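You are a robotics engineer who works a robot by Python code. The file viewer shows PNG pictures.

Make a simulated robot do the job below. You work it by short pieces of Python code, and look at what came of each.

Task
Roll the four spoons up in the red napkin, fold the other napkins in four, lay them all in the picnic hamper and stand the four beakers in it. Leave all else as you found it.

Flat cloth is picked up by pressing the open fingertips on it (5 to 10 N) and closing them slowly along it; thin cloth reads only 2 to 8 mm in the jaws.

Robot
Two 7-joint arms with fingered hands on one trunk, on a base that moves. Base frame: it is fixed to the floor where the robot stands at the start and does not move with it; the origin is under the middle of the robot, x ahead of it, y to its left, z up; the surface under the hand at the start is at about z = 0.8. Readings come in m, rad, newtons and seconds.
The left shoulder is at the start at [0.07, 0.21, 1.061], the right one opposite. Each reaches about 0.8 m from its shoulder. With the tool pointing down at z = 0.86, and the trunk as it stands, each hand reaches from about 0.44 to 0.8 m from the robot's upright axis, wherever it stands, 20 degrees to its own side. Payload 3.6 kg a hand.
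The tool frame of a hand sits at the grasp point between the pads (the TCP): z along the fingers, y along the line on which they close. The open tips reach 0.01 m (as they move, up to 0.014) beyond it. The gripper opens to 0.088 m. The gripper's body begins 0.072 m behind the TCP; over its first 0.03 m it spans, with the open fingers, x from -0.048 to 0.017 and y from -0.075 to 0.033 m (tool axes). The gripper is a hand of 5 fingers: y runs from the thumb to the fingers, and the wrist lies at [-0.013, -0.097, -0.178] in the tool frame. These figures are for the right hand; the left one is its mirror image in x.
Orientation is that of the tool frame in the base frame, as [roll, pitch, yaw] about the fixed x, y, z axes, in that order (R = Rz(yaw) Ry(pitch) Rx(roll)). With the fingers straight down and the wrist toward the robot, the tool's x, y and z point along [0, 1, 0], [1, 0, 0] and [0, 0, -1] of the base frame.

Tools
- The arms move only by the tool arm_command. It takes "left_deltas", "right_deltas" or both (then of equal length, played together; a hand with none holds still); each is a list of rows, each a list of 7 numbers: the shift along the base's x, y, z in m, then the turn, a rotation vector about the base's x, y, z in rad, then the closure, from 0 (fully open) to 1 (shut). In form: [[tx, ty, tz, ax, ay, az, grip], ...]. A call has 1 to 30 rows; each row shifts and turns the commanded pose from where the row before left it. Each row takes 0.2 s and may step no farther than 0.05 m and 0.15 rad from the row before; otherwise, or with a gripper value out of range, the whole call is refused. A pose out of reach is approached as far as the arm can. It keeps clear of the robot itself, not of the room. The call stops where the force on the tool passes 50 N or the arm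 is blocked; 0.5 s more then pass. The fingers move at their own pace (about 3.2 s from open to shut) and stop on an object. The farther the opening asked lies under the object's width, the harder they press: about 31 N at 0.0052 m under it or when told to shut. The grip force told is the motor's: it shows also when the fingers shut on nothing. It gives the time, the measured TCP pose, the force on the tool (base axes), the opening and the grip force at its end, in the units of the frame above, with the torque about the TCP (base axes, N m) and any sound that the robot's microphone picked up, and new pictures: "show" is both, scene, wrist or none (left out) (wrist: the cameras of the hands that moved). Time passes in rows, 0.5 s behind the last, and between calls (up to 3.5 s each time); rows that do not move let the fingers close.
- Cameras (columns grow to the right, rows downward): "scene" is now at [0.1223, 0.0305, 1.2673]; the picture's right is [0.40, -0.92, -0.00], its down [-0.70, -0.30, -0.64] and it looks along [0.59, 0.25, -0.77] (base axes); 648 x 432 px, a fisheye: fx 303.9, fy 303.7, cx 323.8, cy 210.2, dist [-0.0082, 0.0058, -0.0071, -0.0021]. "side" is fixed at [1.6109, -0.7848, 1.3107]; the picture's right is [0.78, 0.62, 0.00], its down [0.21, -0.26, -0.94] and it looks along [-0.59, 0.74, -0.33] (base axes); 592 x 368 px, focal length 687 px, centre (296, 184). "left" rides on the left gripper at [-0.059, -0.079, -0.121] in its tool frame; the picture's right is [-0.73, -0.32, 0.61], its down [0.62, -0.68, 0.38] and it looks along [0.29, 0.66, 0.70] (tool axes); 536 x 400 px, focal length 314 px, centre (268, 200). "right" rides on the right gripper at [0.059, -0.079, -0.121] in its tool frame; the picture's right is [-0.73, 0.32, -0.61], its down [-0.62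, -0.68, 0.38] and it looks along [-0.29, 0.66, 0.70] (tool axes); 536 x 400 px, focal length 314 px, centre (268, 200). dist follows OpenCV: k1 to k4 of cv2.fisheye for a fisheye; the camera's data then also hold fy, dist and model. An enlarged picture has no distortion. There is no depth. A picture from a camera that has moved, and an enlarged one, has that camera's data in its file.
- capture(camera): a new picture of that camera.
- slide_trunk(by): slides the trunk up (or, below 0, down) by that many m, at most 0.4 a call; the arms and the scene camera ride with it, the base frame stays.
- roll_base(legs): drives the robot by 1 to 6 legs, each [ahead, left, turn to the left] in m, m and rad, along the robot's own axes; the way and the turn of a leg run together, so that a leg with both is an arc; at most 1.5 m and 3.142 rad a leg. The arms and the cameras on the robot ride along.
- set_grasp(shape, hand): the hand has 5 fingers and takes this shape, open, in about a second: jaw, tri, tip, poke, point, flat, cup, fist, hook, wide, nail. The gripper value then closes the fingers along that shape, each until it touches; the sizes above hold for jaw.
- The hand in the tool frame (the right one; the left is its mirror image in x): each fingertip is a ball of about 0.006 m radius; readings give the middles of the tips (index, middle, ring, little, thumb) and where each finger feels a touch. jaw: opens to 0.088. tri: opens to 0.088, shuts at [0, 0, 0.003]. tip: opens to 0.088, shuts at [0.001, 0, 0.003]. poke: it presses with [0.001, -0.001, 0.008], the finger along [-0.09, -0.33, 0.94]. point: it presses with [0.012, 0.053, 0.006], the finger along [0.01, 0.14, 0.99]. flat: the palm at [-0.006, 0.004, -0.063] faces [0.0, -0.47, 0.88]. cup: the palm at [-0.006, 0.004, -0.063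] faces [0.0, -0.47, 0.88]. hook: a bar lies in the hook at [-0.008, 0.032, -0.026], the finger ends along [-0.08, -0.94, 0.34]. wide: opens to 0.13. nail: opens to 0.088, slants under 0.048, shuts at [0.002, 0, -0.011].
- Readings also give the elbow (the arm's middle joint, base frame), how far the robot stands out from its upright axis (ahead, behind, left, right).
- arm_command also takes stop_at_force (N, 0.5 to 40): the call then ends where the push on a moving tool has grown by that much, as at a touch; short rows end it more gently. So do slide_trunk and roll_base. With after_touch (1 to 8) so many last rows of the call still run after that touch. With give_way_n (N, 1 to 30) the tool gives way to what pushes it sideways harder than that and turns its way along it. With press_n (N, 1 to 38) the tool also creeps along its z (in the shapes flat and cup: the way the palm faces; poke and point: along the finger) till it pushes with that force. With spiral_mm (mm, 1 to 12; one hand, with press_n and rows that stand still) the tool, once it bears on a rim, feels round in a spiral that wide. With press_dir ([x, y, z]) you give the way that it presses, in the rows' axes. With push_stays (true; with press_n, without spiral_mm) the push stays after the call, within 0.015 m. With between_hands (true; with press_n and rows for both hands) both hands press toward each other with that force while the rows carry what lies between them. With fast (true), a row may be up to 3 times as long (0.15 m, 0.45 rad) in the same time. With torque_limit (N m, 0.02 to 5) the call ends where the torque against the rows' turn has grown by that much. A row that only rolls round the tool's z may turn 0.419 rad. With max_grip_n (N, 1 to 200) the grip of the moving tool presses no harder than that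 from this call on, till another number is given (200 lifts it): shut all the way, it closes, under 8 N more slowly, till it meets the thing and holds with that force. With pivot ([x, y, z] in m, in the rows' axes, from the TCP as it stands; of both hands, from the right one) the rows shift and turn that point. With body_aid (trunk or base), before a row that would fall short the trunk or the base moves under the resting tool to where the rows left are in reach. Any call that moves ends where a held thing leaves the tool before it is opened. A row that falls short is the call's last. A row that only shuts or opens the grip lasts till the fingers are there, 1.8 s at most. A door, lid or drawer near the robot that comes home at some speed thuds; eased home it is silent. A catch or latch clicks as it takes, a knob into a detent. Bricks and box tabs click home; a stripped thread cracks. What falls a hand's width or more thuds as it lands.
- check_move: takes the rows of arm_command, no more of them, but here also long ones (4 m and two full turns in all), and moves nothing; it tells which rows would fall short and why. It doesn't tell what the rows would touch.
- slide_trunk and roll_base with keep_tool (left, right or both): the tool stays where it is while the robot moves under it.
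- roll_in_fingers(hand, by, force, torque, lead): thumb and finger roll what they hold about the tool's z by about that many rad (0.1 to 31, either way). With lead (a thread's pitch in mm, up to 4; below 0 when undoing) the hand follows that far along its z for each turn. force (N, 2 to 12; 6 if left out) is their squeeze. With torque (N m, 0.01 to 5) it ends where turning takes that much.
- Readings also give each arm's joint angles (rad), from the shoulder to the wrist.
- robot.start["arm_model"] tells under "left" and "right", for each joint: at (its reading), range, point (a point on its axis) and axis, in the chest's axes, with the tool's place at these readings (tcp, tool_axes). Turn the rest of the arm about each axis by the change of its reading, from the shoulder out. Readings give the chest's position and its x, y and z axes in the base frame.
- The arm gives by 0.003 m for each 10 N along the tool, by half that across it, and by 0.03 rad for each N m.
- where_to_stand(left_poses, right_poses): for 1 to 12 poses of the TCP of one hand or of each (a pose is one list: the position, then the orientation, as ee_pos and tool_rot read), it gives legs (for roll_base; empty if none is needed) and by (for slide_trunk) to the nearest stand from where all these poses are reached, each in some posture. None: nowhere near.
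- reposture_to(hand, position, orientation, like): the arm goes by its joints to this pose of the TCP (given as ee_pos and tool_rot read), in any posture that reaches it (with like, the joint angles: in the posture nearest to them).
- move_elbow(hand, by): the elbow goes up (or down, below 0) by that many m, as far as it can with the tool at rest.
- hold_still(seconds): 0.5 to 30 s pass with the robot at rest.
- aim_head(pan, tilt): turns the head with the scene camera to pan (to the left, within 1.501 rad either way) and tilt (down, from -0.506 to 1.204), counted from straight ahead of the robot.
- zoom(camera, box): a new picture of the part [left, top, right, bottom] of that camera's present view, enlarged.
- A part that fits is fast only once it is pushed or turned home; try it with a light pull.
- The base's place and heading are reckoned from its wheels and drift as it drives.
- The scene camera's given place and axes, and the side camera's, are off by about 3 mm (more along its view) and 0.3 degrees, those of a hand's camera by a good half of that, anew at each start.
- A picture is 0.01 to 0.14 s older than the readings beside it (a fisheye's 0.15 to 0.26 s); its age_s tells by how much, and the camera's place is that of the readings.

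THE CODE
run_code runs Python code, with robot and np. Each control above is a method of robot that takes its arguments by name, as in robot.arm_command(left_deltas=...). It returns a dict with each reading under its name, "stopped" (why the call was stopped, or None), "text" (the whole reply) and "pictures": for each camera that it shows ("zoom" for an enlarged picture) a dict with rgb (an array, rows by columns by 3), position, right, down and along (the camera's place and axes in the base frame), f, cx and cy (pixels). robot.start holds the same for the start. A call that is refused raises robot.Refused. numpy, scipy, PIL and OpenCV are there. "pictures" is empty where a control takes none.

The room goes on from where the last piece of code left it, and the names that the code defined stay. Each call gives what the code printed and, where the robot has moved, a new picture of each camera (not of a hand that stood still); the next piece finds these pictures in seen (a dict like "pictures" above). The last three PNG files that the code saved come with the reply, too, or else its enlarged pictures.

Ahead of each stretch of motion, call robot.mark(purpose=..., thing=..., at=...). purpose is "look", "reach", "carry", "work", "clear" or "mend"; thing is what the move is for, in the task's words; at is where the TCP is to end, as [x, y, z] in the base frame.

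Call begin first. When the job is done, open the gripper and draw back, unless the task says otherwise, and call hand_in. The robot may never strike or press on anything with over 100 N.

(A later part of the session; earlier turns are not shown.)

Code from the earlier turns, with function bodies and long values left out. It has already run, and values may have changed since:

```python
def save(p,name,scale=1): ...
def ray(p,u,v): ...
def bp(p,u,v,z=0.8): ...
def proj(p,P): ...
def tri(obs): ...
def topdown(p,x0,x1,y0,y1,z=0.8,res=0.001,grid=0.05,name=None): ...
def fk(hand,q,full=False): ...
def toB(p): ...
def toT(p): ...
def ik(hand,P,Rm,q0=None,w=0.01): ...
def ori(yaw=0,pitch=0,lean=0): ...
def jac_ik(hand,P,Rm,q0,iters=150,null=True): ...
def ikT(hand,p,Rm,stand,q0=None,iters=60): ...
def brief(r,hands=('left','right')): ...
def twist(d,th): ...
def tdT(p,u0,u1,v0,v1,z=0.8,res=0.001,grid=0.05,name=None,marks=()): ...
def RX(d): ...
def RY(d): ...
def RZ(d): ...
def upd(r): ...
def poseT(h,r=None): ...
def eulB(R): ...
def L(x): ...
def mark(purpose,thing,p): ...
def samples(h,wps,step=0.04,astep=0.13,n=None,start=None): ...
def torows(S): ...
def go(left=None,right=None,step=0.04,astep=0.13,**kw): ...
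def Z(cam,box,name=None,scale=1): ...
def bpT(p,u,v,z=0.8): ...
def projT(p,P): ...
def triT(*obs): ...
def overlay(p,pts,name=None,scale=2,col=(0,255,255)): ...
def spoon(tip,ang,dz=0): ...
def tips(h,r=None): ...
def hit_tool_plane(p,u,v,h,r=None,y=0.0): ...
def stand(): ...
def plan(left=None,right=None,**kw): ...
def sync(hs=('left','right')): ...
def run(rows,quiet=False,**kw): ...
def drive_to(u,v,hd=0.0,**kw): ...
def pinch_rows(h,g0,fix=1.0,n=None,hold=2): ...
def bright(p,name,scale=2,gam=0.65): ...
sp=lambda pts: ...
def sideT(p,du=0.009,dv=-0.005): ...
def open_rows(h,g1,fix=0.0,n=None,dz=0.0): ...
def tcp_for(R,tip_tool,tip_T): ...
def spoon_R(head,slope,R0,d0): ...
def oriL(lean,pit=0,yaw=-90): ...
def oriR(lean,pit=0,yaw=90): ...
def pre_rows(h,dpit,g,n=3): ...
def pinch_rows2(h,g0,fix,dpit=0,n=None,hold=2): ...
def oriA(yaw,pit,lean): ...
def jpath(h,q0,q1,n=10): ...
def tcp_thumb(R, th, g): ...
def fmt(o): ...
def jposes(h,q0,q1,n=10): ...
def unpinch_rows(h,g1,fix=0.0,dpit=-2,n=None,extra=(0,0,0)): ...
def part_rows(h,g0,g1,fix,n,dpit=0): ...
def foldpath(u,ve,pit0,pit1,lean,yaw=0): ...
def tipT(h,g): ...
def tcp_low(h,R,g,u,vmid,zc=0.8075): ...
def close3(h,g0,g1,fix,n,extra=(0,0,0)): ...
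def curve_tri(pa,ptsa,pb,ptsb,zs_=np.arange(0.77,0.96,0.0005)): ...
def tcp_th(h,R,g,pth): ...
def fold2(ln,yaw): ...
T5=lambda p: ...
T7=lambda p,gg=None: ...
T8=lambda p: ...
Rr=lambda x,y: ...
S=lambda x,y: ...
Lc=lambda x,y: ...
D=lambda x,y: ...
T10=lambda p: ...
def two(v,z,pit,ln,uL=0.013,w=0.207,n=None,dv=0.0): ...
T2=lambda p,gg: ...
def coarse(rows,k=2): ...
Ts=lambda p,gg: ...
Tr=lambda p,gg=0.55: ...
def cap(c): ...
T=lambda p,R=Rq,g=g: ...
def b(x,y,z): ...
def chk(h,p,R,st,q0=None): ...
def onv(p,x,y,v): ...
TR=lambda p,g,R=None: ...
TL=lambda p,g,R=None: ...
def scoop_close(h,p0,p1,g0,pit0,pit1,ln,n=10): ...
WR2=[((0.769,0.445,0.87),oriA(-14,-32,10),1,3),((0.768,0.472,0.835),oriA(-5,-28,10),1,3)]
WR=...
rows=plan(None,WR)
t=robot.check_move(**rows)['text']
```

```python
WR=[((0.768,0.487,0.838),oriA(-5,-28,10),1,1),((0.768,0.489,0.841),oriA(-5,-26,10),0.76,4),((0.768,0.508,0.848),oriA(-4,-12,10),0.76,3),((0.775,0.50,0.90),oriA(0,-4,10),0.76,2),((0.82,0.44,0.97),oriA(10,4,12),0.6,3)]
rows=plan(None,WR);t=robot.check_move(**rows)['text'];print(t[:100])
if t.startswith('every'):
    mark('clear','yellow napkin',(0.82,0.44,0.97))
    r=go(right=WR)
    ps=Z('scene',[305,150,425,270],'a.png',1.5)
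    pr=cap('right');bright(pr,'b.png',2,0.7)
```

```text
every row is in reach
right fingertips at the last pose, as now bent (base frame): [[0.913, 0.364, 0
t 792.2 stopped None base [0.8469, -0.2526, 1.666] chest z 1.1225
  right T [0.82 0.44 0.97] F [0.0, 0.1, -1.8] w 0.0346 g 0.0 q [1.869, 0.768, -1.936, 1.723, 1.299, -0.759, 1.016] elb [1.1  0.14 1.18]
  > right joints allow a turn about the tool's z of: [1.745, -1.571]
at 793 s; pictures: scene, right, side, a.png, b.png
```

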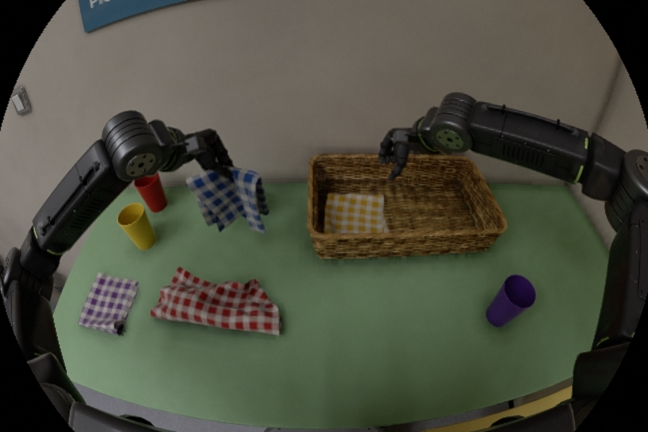

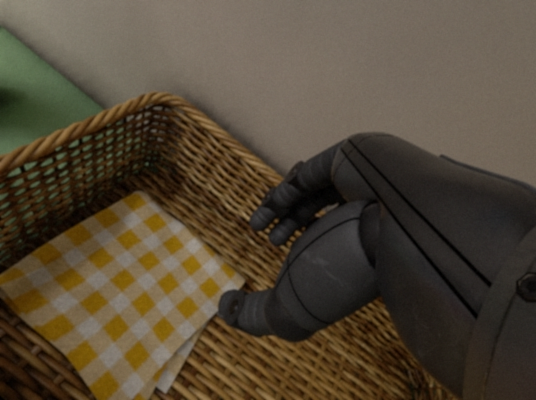

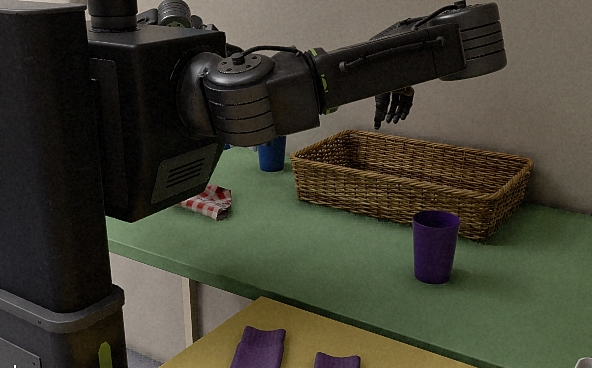

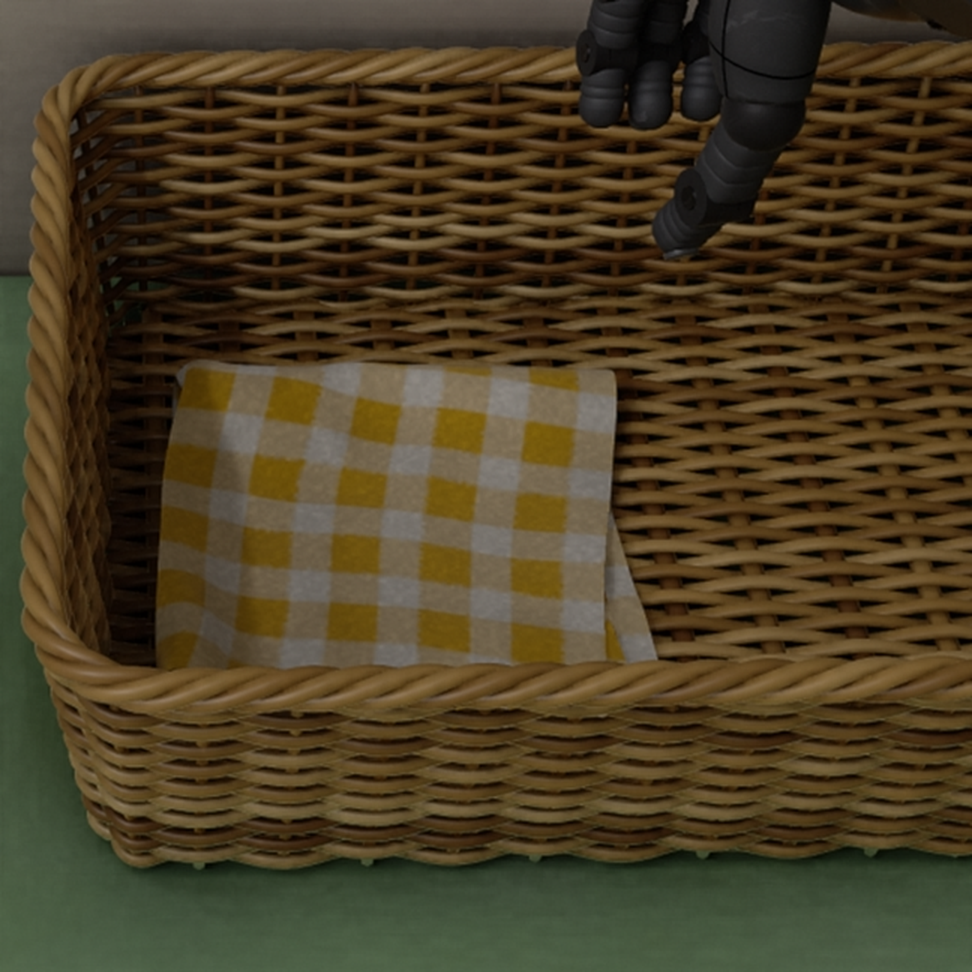

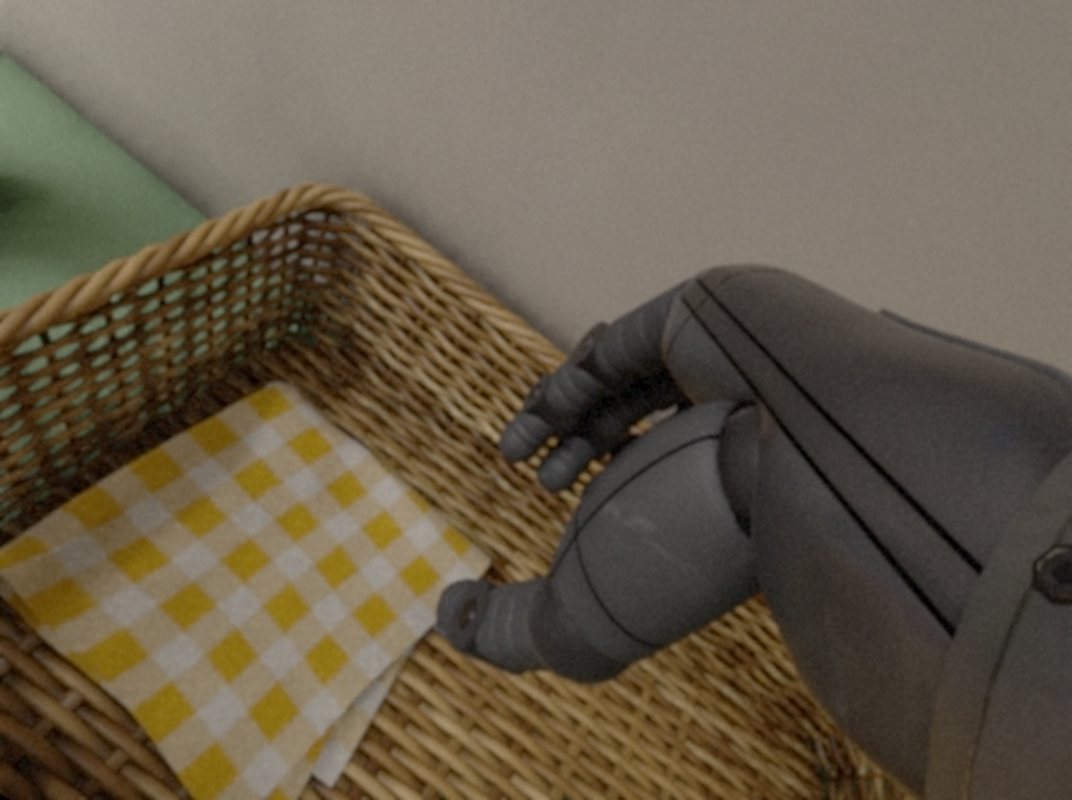

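```python
tdT(pr,0.66,0.92,0.32,0.58,z=0.814,res=0.0004,grid=0.02,name='c.png')
WL=[((0.63,0.31,1.045),oriA(4,-8,-22),1,4),((0.74,0.285,1.0),oriA(8,-24,-22),1,4),((0.772,0.315,0.965),oriA(10,-32,-20),1,3)]
WR=[((0.90,0.41,1.0),oriA(15,6,12),0.6,4),((0.97,0.38,1.0),oriA(20,10,12),0.6,7)]
WL2=[((0.772,0.37,0.95),oriA(10,-35,-20),1,3),((0.772,0.41,0.925),oriA(8,-34,-20),1,3),((0.772,0.44,0.915),oriA(6,-30,-20),1,2),((0.772,0.466,0.885),oriA(5,-26,-20),1,2),((0.772,0.478,0.85),oriA(5,-24,-20),1,3)]
rows=plan(WL+WL2,WR+[(None,None,None,13)]);t=robot.check_move(**rows)['text'];print(t[:600])
if t.startswith('every'):
    mark('carry','blue napkin',(0.772,0.315,0.965))
    r=go(left=WL,right=WR)
    ps=Z('scene',[290,160,430,300],'a.png',1.5)
    bright(cap('left'),'b.png',2,0.7)
```

```text
every row is in reach
left fingertips at the last pose, as now bent (base frame): [[0.878, 0.4, 0.847], [0.863, 0.394, 0.843], [0.85, 0.388, 0.843], [0.834, 0.388, 0.847], [0.875, 0.388, 0.85]]
right fingertips at the last pose, as now bent (base frame): [[1.063, 0.336, 1.002], [1.074, 0.343, 1.0], [1.087, 0.349, 1.0], [1.101, 0.355, 1.007], [1.087, 0.296, 0.994]]
t 797.2 stopped None base [0.8469, -0.2526, 1.666] chest z 1.1225
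  left T [0.772 0.315 0.965] F [-0.2, -1.7, -0.7] w 0.0 g 8.8 q [1.751, 0.279, -1.693, 1.62, 1.635, -1.206, 1.717] elb [0.42 0.2  1.17]
  right T [0.971 0.381 1.   ] F [0.4, -0.2, -2.1] w 0.0346 g 0.1 q [1.93, 1.286, -1.895, 1.861, 1.682, -0.717, 0.258] elb [1.19 0.01 1.15]
  > left joints allow a turn about the tool's z of: [2.269, -0.873]
  > right joints allow a turn about the tool's z of: [2.094, -1.222]
at 798 s; pictures: scene, right, left, side, c.png, a.png, b.png
```

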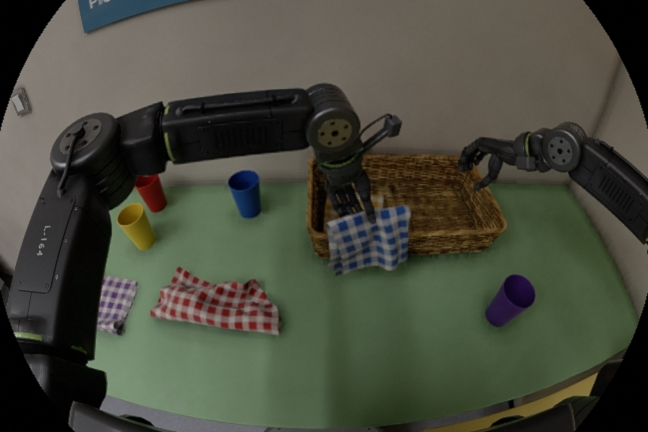

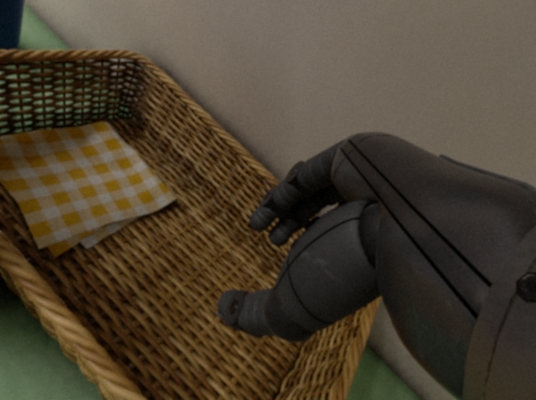

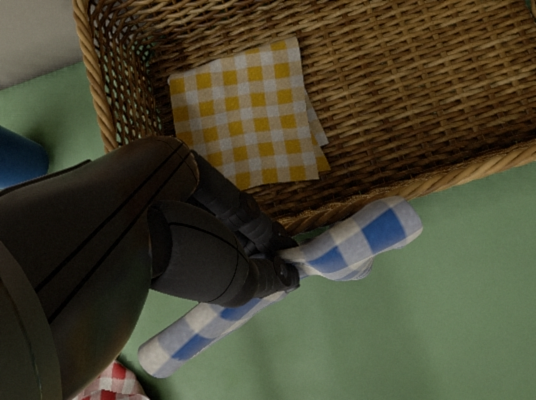

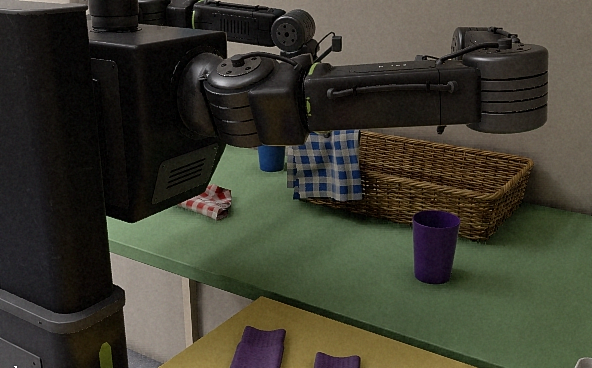

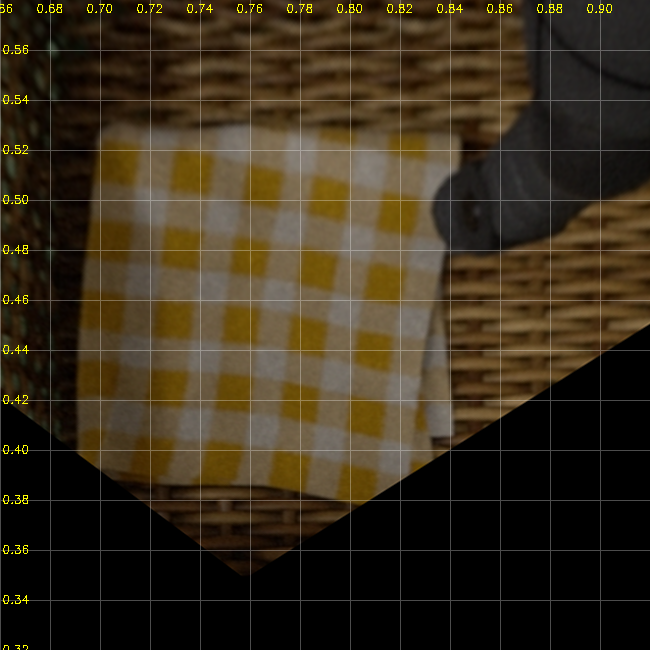

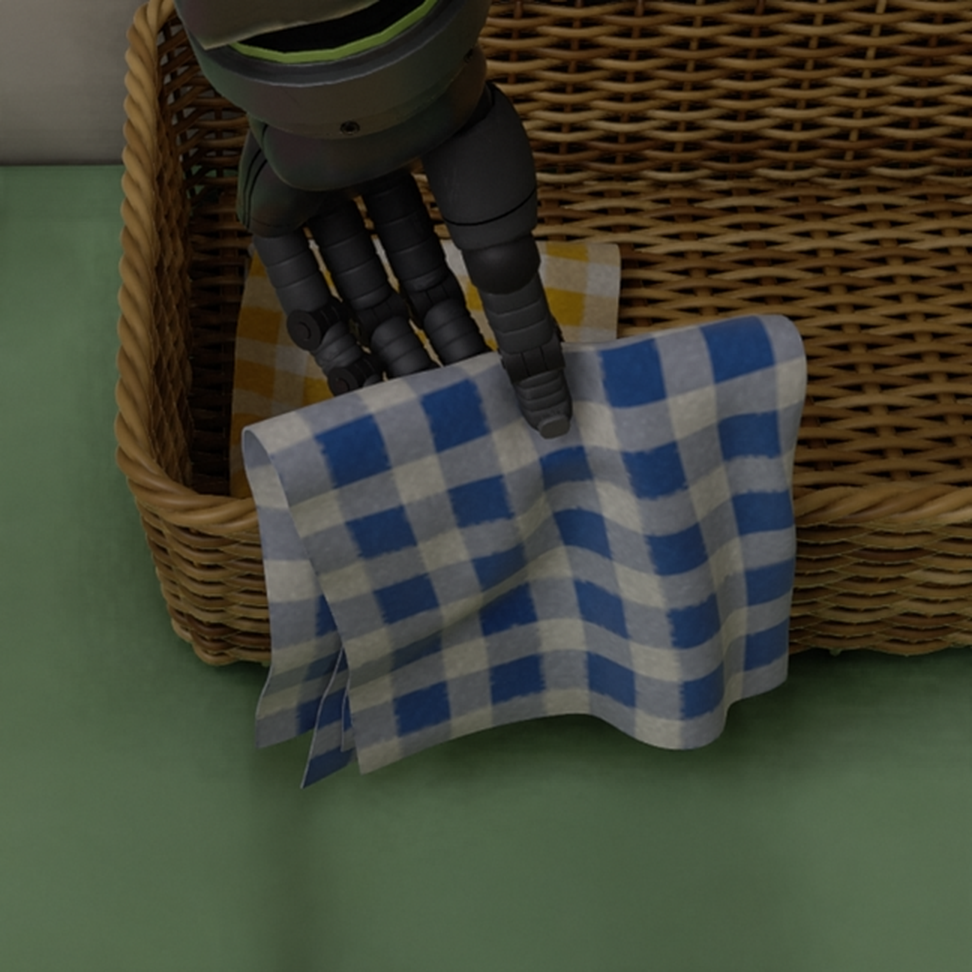

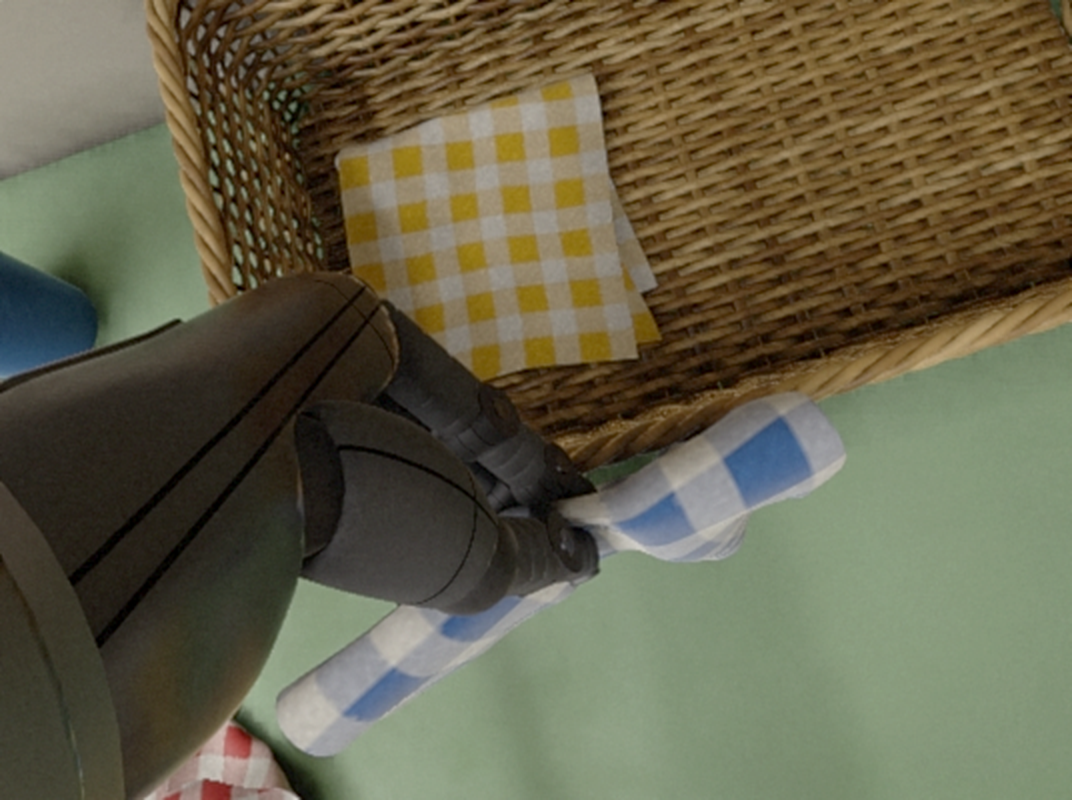

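```python
WL2=[((0.772,0.36,0.948),oriA(7,-35,-18),1,3),((0.772,0.395,0.92),oriA(5,-35,-17),1,3),((0.772,0.428,0.903),oriA(3,-32,-16),1,3),((0.772,0.455,0.878),oriA(2,-29,-16),1,2),((0.772,0.466,0.848),oriA(2,-27,-16),1,3)]
rows=plan(WL2,None);t=robot.check_move(**rows)['text'];print(t[:600])
if t.startswith('every'):
    mark('carry','blue napkin',(0.772,0.466,0.848))
    r=go(left=WL2)
    ps=Z('scene',[305,150,425,270],'a.png',1.5)
    bright(cap('left'),'b.png',2,0.7)
    Z('right',[0,80,240,300],'c.png',2)
```

```text
every row is in reach
left fingertips at the last pose, as now bent (base frame): [[0.88, 0.387, 0.845], [0.865, 0.382, 0.841], [0.851, 0.378, 0.843], [0.835, 0.379, 0.848], [0.874, 0.375, 0.848]]
t 802.1 stopped None base [0.8469, -0.2526, 1.666] chest z 1.1224
  left T [0.772 0.468 0.848] F [0.5, -0.8, -0.2] w 0.0 g 8.8 q [1.456, -0.206, -1.721, 0.386, 1.723, -1.129, 0.763] elb [0.57 0.2  1.08]
  > left joints allow a turn about the tool's z of: [0.698, 0.0]
at 802 s; pictures: scene, left, side, a.png, b.png, c.png
```

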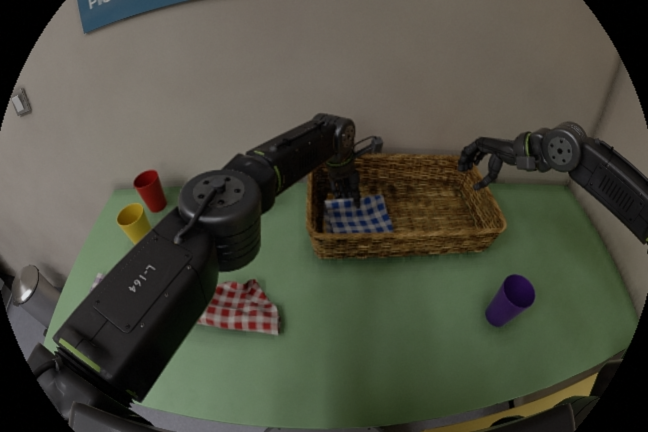

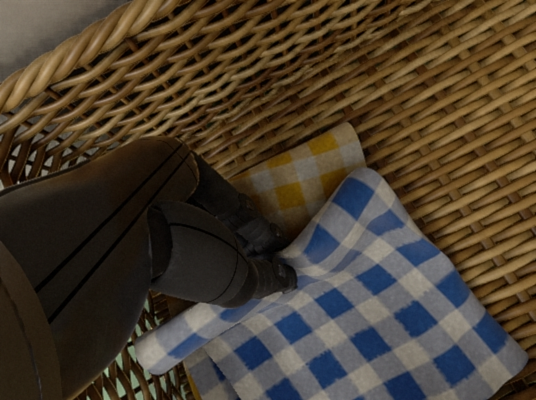

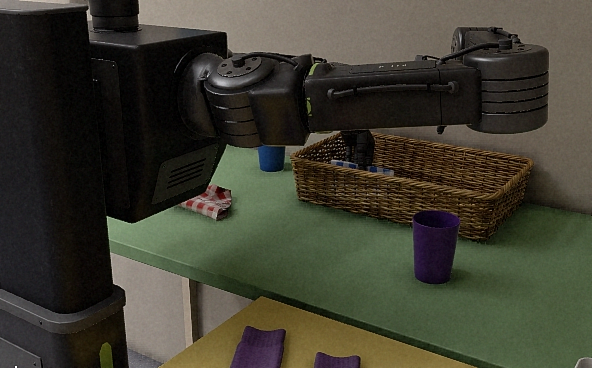

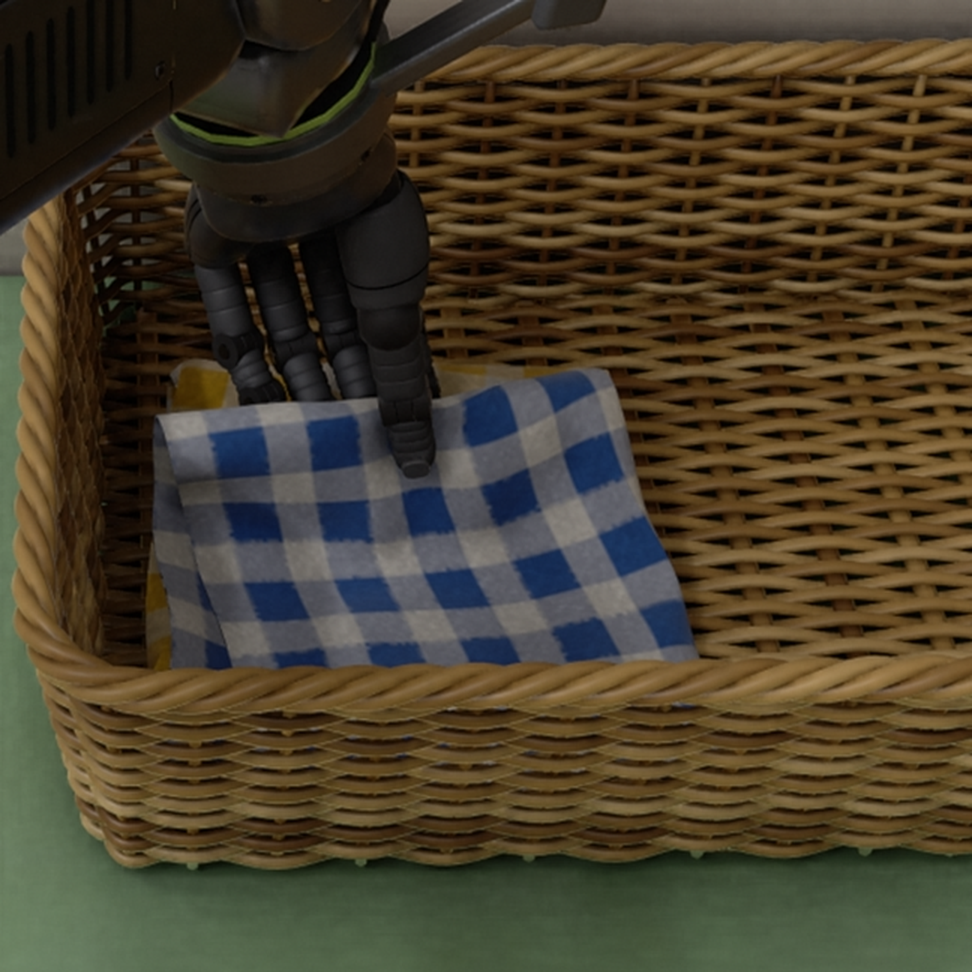

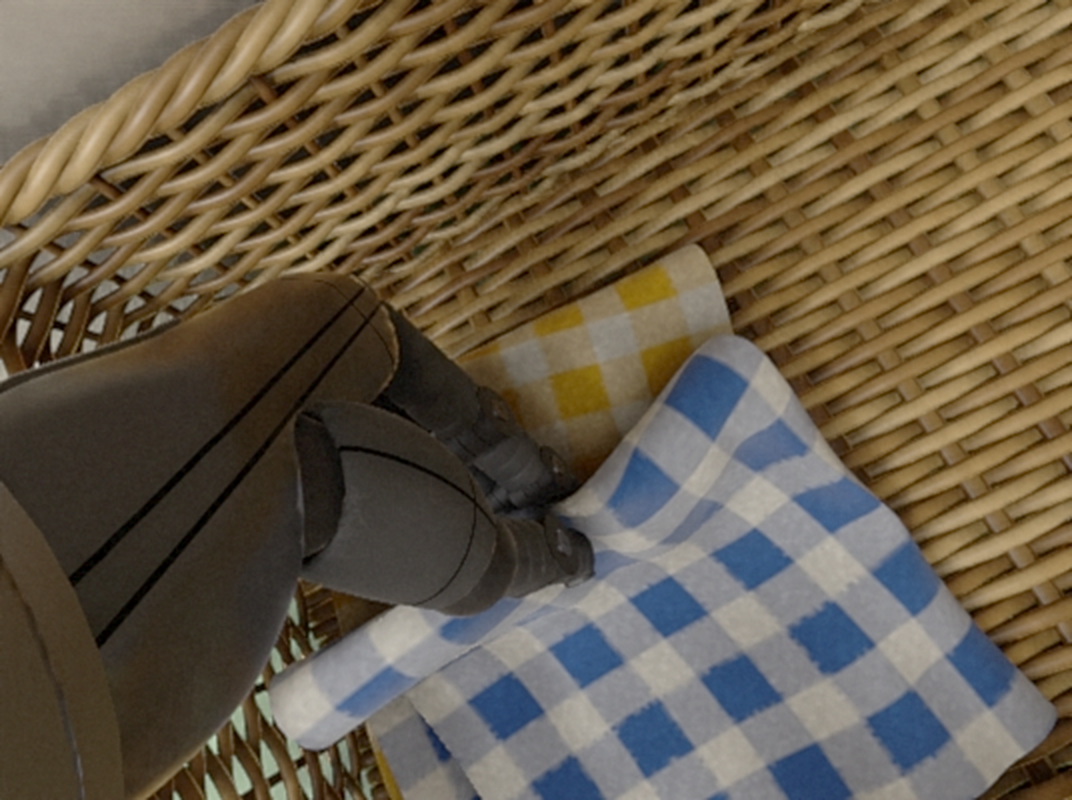

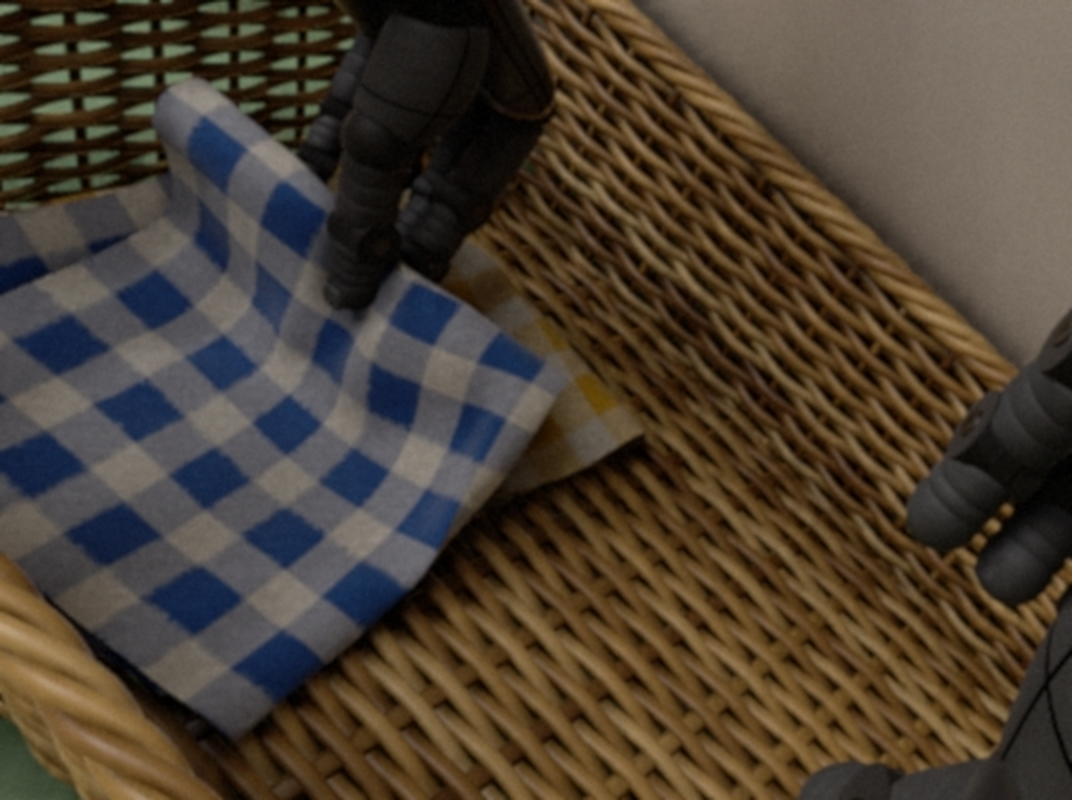

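```python
WL=[((0.772,0.469,0.849),oriA(2,-26,-16),1,1),((0.772,0.471,0.852),oriA(2,-24,-16),0.76,4),((0.772,0.493,0.859),oriA(2,-10,-16),0.76,3),((0.765,0.485,0.915),oriA(0,-3,-14),0.72,2),((0.68,0.42,0.975),oriA(-20,4,-10),0.55,3)]
rows=plan(WL,None);t=robot.check_move(**rows)['text'];print(t[:300])
if t.startswith('every'):
    mark('clear','blue napkin',(0.68,0.42,0.975))
    r=go(left=WL)
    ps=Z('scene',[305,150,425,270],'a.png',1.5)
    bright(cap('left'),'b.png',2,0.7)
    Z('right',[0,80,240,300],'c.png',2)
```

```text
every row is in reach
left fingertips at the last pose, as now bent (base frame): [[0.791, 0.331, 0.972], [0.777, 0.334, 0.969], [0.763, 0.335, 0.971], [0.749, 0.339, 0.978], [0.782, 0.322, 0.971]]
t 805.4 stopped None base [0.847, -0.2526, 1.666] chest z 1.1227
  left T [0.68  0.42  0.975] F [1.1, -0.4, 0.3] w 0.0392 g 0.0 q [1.728, 0.536, -1.717, 1.689, 1.204, -0.901, 1.038] elb [0.35 0.18 1.16]
  > left joints allow a turn about the tool's z of: [1.571, -1.745]
at 805 s; pictures: scene, left, side, a.png, b.png, c.png
```

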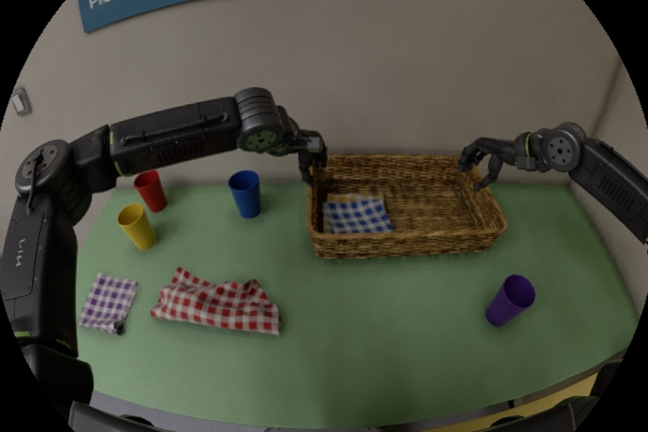

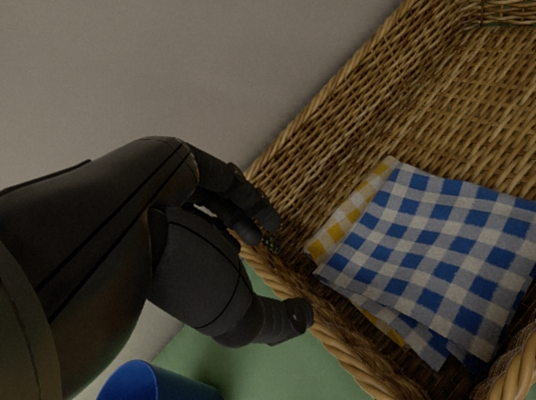

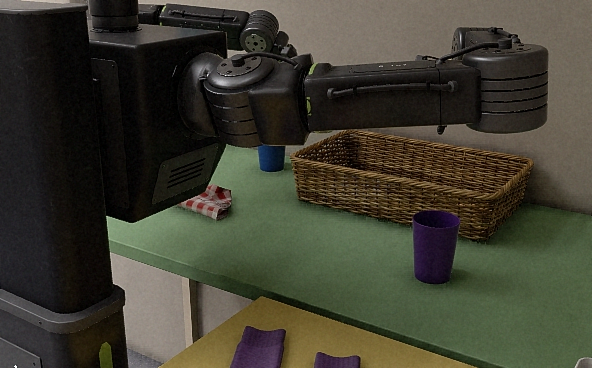

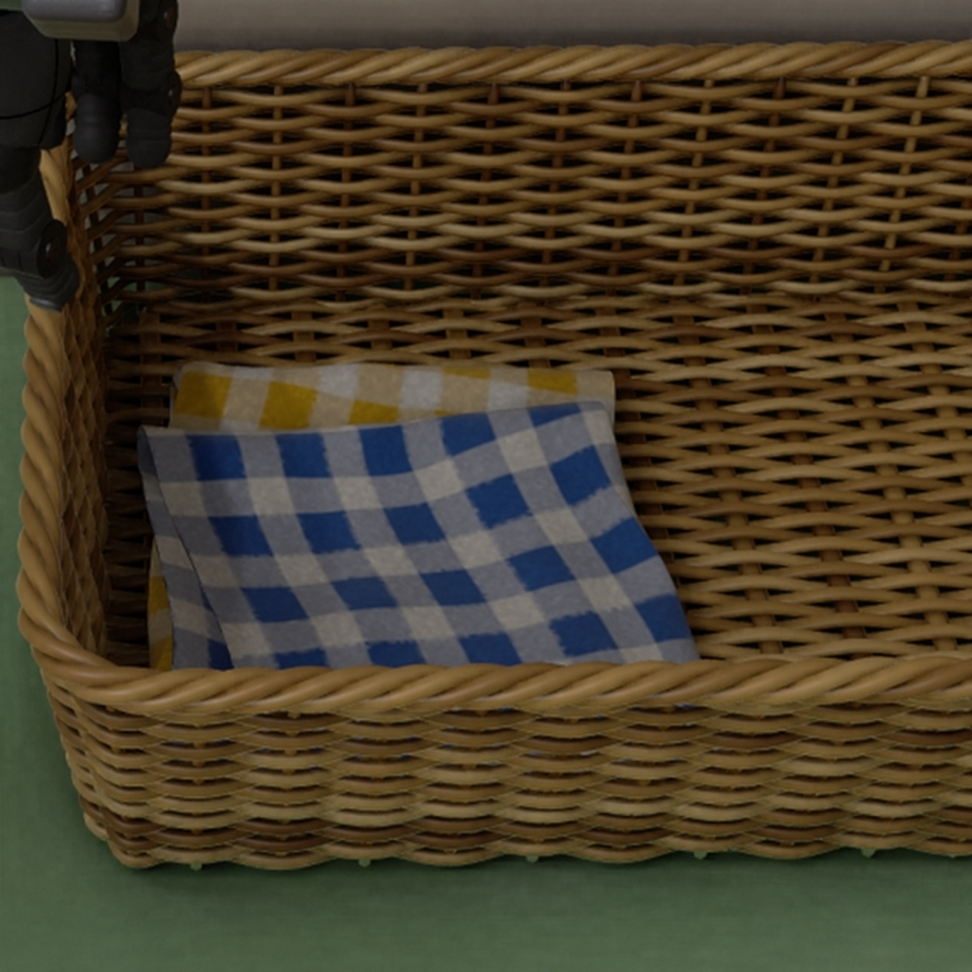

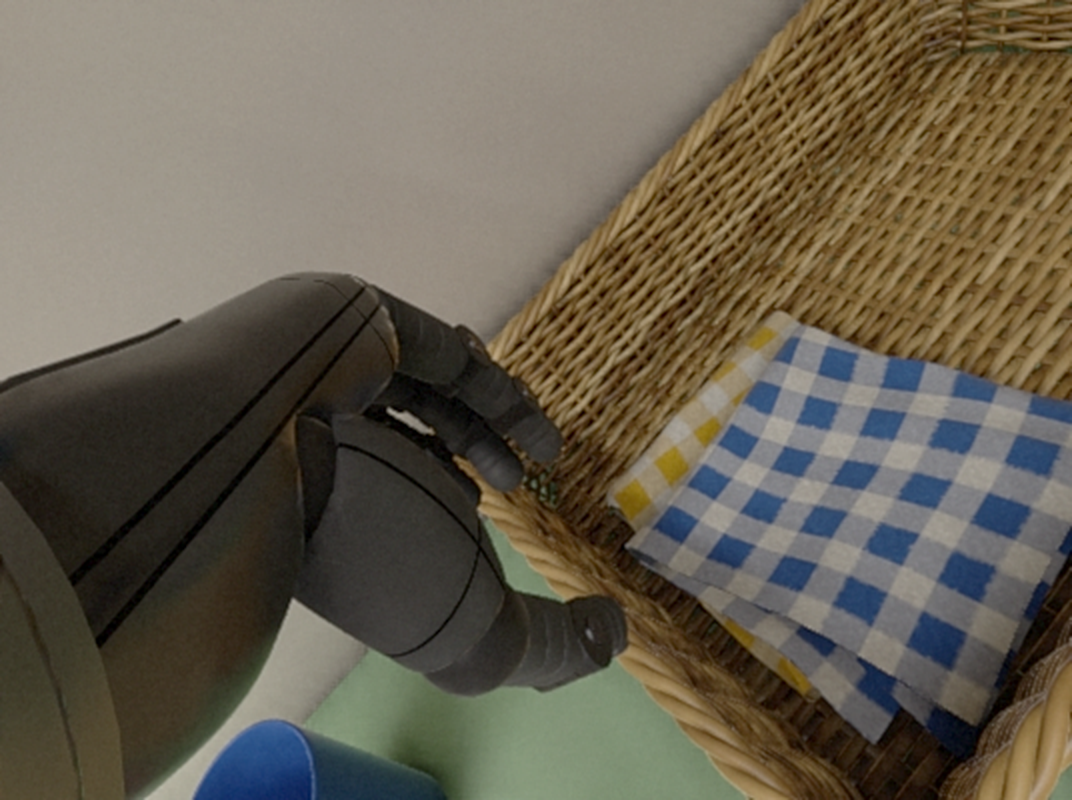

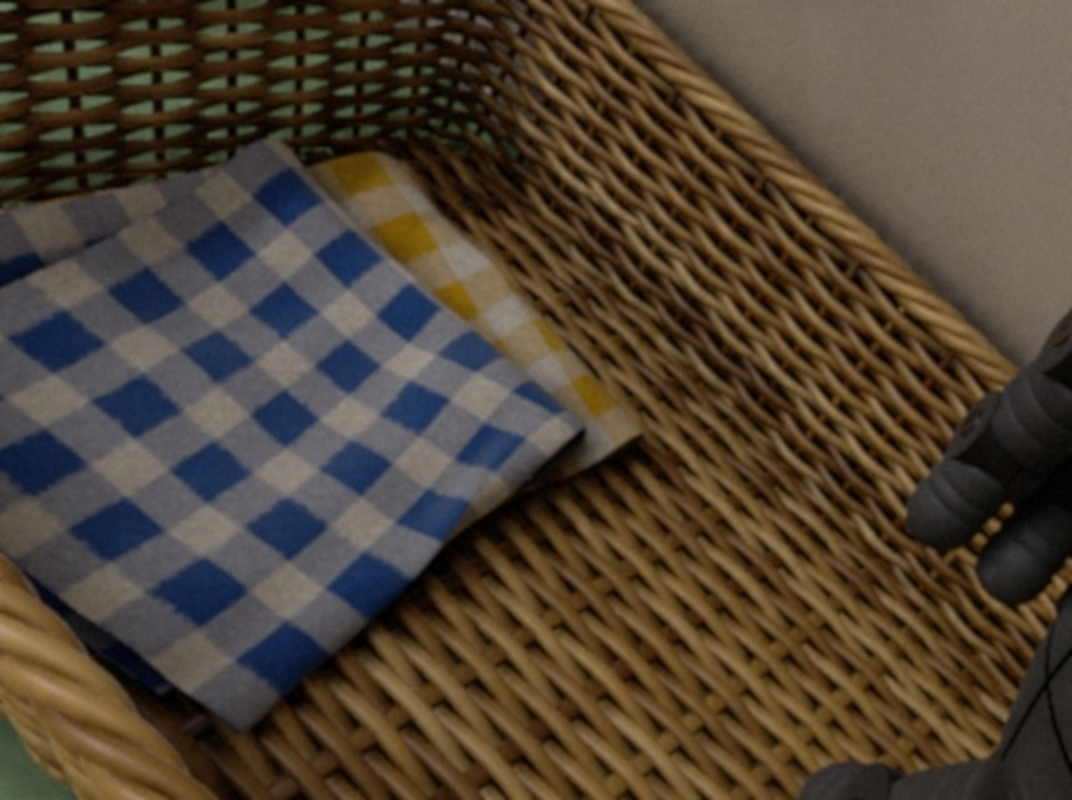

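```python
st=stand(); st=(st[0],st[1],np.radians(st[2]),st[3]); print(st)
rng=np.random.default_rng(0)
def best_ik(h,p,R,st,n=25):
    out=[]
    for k in range(n):
        q0=np.array([rng.uniform(-1.5,2),rng.uniform(0,1.6),rng.uniform(-2,1),rng.uniform(0.8,2.2),rng.uniform(-1.5,1.5),rng.uniform(-1,1),rng.uniform(-1,2)])
        res=ikT(h,np.array(p),R,st,q0)
        if res[1]<0.002 and res[2]<0.02: out.append(res)
    out.sort(key=lambda r:-r[3]); return out
for us_,ln,yaw in ((0.2,-10,0),(0.2,5,0),(0.28,-10,0),(0.28,5,0),(0.15,0,0)):
    R=oriA(yaw,48,ln); P=tcp_th('left',R,0.3,np.array([us_,-0.05,0.777]))
    o=best_ik('left',P,R,st,10)
    print(us_,ln,[(x[0].round(2).tolist(),round(float(x[3]),2),x[4].round(2).tolist()) for x in o[:2]])
print({k:v for k,v in robot.start['arm_model']['left'].items() if k!='joints'} if isinstance(robot.start['arm_model']['left'],dict) else robot.start['arm_model']['left'])
```

```text
(np.float64(0.6915322677536283), np.float64(-0.16101218169916248), np.float64(0.003203673205103195), np.float64(1.1227))
0.2 -10 [([-0.93, 0.13, 1.11, 1.68, -0.69, 1.23, 1.47], 0.18, [0.42, -0.33, 0.93]), ([-0.93, 0.13, 1.11, 1.68, -0.69, 1.23, 1.47], 0.18, [0.42, -0.33, 0.93])]
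0.2 5 [([-0.83, -0.08, 1.22, 1.84, 2.27, -1.12, -1.71], 0.3, [0.48, -0.31, 0.91]), ([-0.83, -0.07, 1.22, 1.84, 2.27, -1.12, -1.71], 0.3, [0.48, -0.31, 0.91])]
0.28 -10 [([-0.95, -0.12, 1.08, 1.93, 2.34, -1.21, -1.65], 0.2, [0.49, -0.33, 0.93]), ([-0.95, -0.12, 1.08, 1.93, 2.34, -1.21, -1.65], 0.2, [0.49, -0.33, 0.93])]
0.28 5 [([-0.97, -0.27, 1.05, 2.05, -0.81, 1.02, 1.29], 0.13, [0.54, -0.33, 0.94]), ([-0.97, -0.27, 1.05, 2.05, -0.81, 1.02, 1.29], 0.13, [0.54, -0.33, 0.94])]
0.15 0 [([-0.87, 0.15, 1.18, 1.61, -0.73, 1.16, 1.42], 0.25, [0.41, -0.31, 0.92]), ([-0.87, 0.15, 1.18, 1.61, -0.73, 1.16, 1.42], 0.25, [0.41, -0.31, 0.92])]
{'at': [-0.60598, 0.10629, -0.20804, 1.36171, 0.48747, -0.64839, 0.50423], 'range': [[-1.15192, 2.96706], [-0.40143, 2.56563], [-2.56563, 2.56563], [0.03491, 2.51327], [-2.86234, 2.86234], [-1.41372, 1.41372], [-3.00197, 3.00197]], 'point': [[0.0687, 0.1424, 0.0002], [0.0687, 0.2103, 0.0002], [0.0166, 0.2201, -0.0751], [-0.0817, 0.2369, -0.2674], [-0.0412, 0.2245, -0.3554], [0.089, 0.189, -0.5003], [0.0932, 0.1704, -0.5519]], 'axis': [[0.0, -1.0, 0.0], [0.8227, 0.0, -0.5685], [0.5653, -0.1062, 0.8181], [-0.229, -0.9729, 0.032], [-0.6578, 0.1789, 0.7316], [0.1337, -0.9282, 0.3472], [-0.0768, 0.3396, 0.9374]], 'slides': [False, False, False, False, False, False, False], 'tcp': [0.0882, 0.0945, -0.6798], 'tool_axes': [[-0.5944, 0.7393, -0.3165], [0.6855, 0.26, -0.68], [-0.4205, -0.6211, -0.6614]]}
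at 805 s; pictures: none, as the robot has not moved
```

```python
def path_ik(h,poses,st,q):
    mm=9;worst=0
    for p,R in poses:
        res=ikT(h,np.array(p),R,st,q); q=res[0]; mm=min(mm,res[3]); worst=max(worst,res[1],res[2]*0.1)
    return round(float(mm),2),round(float(worst),3),q.round(2),res[4].round(2)
q0=np.array([1.728,0.536,-1.717,1.689,1.204,-0.901,1.038])
for st in [(0.56,-0.34,0,1.1227),(0.50,-0.34,0,1.1227),(0.50,-0.37,0,1.1227),(0.56,-0.37,0,1.1227),(0.56,-0.34,0,1.2)]:
  for ue in (0.23,0.30):
    for yaw in (-25,0):
        R=oriA(0,42,-14);R2=oriA(0,57,-14)
        poses=[((0.4,0.22,0.92),oriA(yaw,0,-5)),((0.205,0.195,0.812),oriA(yaw,0.4,0)),((0.5*(0.205+ue),0.12,0.812),oriA(yaw,0.4,0)),((ue,0.045,0.812),oriA(yaw,0.4,0)),((ue,0.0,0.86),oriA(yaw/2,25,-8)),((ue,-0.04,0.85),R),((ue,-0.03,0.80),R),((ue,0.005,0.80),R),((ue,-0.01,0.817),R2)]
        print(st,ue,yaw,path_ik('left',poses,st,q0))
```

```text
(0.56, -0.34, 0, 1.1227) 0.23 -25 (0.0, 0.082, array([ 2.12,  2.57, -2.57,  2.15,  0.08,  0.44,  0.69]), array([ 0.17, -0.47,  0.97]))
(0.56, -0.34, 0, 1.1227) 0.23 0 (0.0, 0.0, array([ 0.2 ,  1.53, -1.55,  2.1 , -1.67, -1.35,  2.75]), array([ 0.04, -0.26,  1.08]))
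(0.56, -0.34, 0, 1.1227) 0.3 -25 (0.0, 0.022, array([-0.43,  1.35, -0.86,  2.21, -1.67, -1.2 ,  2.5 ]), array([ 0.06, -0.29,  1.03]))
(0.56, -0.34, 0, 1.1227) 0.3 0 (0.0, 0.055, array([-0.45,  1.34, -0.84,  2.21, -1.68, -1.19,  2.5 ]), array([ 0.06, -0.29,  1.03]))
(0.5, -0.34, 0, 1.1227) 0.23 -25 (0.0, 0.014, array([-0.35,  1.39, -0.96,  2.2 , -1.66, -1.24,  2.54]), array([-0.01, -0.28,  1.04]))
(0.5, -0.34, 0, 1.1227) 0.23 0 (0.0, 0.048, array([-0.36,  1.39, -0.94,  2.2 , -1.67, -1.23,  2.54]), array([-0.01, -0.28,  1.04]))
(0.5, -0.34, 0, 1.1227) 0.3 -25 (0.0, 0.06, array([-0.61,  1.05, -0.61,  2.27, -1.73, -0.94,  2.3 ]), array([ 0.03, -0.35,  0.97]))
(0.5, -0.34, 0, 1.1227) 0.3 0 (0.0, 0.08, array([-0.61,  1.04, -0.61,  2.27, -1.73, -0.94,  2.3 ]), array([ 0.03, -0.35,  0.97]))
(0.5, -0.37, 0, 1.1227) 0.23 -25 (0.03, 0.0, array([-0.18,  1.37, -1.03,  2.17, -1.6 , -1.17,  2.54]), array([-0.01, -0.3 ,  1.04]))
(0.5, -0.37, 0, 1.1227) 0.23 0 (0.0, 0.024, array([-0.19,  1.37, -1.01,  2.17, -1.6 , -1.17,  2.54]), array([-0.01, -0.3 ,  1.04]))
(0.5, -0.37, 0, 1.1227) 0.3 -25 (0.0, 0.031, array([-0.5 ,  1.03, -0.62,  2.24, -1.65, -0.88,  2.28]), array([ 0.04, -0.36,  0.96]))
(0.5, -0.37, 0, 1.1227) 0.3 0 (0.0, 0.052, array([-0.5 ,  1.03, -0.62,  2.24, -1.65, -0.88,  2.28]), array([ 0.04, -0.36,  0.96]))
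(0.56, -0.37, 0, 1.1227) 0.23 -25 (0.0, 0.092, array([ 2.24,  2.57, -2.57,  2.13, -0.09,  0.37,  0.85]), array([ 0.17, -0.48,  0.95]))
(0.56, -0.37, 0, 1.1227) 0.23 0 (0.06, 0.0, array([ 0.23,  1.51, -1.49,  2.07, -1.62, -1.27,  2.76]), array([ 0.05, -0.29,  1.08]))
(0.56, -0.37, 0, 1.1227) 0.3 -25 (0.01, 0.0, array([-0.25,  1.34, -0.95,  2.18, -1.6 , -1.14,  2.5 ]), array([ 0.06, -0.31,  1.03]))
(0.56, -0.37, 0, 1.1227) 0.3 0 (0.0, 0.03, array([-0.27,  1.33, -0.92,  2.18, -1.6 , -1.13,  2.5 ]), array([ 0.06, -0.31,  1.03]))
(0.56, -0.34, 0, 1.2) 0.23 -25 (0.14, 0.0, array([-0.49,  1.21, -0.75,  1.8 , -1.89, -1.17,  2.87]), array([ 0.07, -0.31,  1.08]))
(0.56, -0.34, 0, 1.2) 0.23 0 (0.14, 0.0, array([-0.5 ,  1.21, -0.74,  1.8 , -1.89, -1.17,  2.87]), array([ 0.07, -0.31,  1.08]))
(0.56, -0.34, 0, 1.2) 0.3 -25 (0.15, 0.0, array([-0.52,  1.05, -0.69,  1.91, -1.92, -1.04,  2.67]), array([ 0.09, -0.34,  1.04]))
(0.56, -0.34, 0, 1.2) 0.3 0 (0.08, 0.0, array([-0.52,  1.05, -0.69,  1.91, -1.92, -1.04,  2.67]), array([ 0.09, -0.34,  1.04]))
at 805 s; pictures: none, as the robot has not moved
```

```python
mark('reach','purple napkin',(0.205,0.195,0.83))
r=robot.slide_trunk(by=0.08); upd(r); sync()
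r=drive_to(0.505,-0.345); sync(); print(stand())
for h in ('left','right'): print(h,poseT(h)[0])
p=Z('scene',[140,210,290,360],'a.png',1)
tdT(p,0.08,0.40,-0.04,0.32,z=0.806,res=0.0004,grid=0.02,name='a.png')
```

```text
t 809.8 stopped None base [0.6776, -0.4496, 1.663] chest z 1.201
  left T [0.49  0.236 1.055] F [0.4, -0.1, 0.9] w 0.0392 g 0.0 q [1.731, 0.536, -1.719, 1.689, 1.211, -0.902, 1.035] elb [ 0.16 -0.    1.24]
  right T [0.78  0.197 1.08 ] F [0.1, -0.5, -1.9] w 0.0346 g 0.1 q [1.944, 1.285, -1.909, 1.861, 1.688, -0.716, 0.258] elb [ 1.   -0.17  1.23]
stand [ 0.502 -0.345  0.012  1.201]
(np.float64(0.5021016518167086), np.float64(-0.34528844643708045), np.float64(0.011669615052326776), np.float64(1.201))
left [0.49  0.236 1.055]
right [0.78  0.197 1.08 ]
at 810 s; pictures: scene, right, left, side, a.png
```

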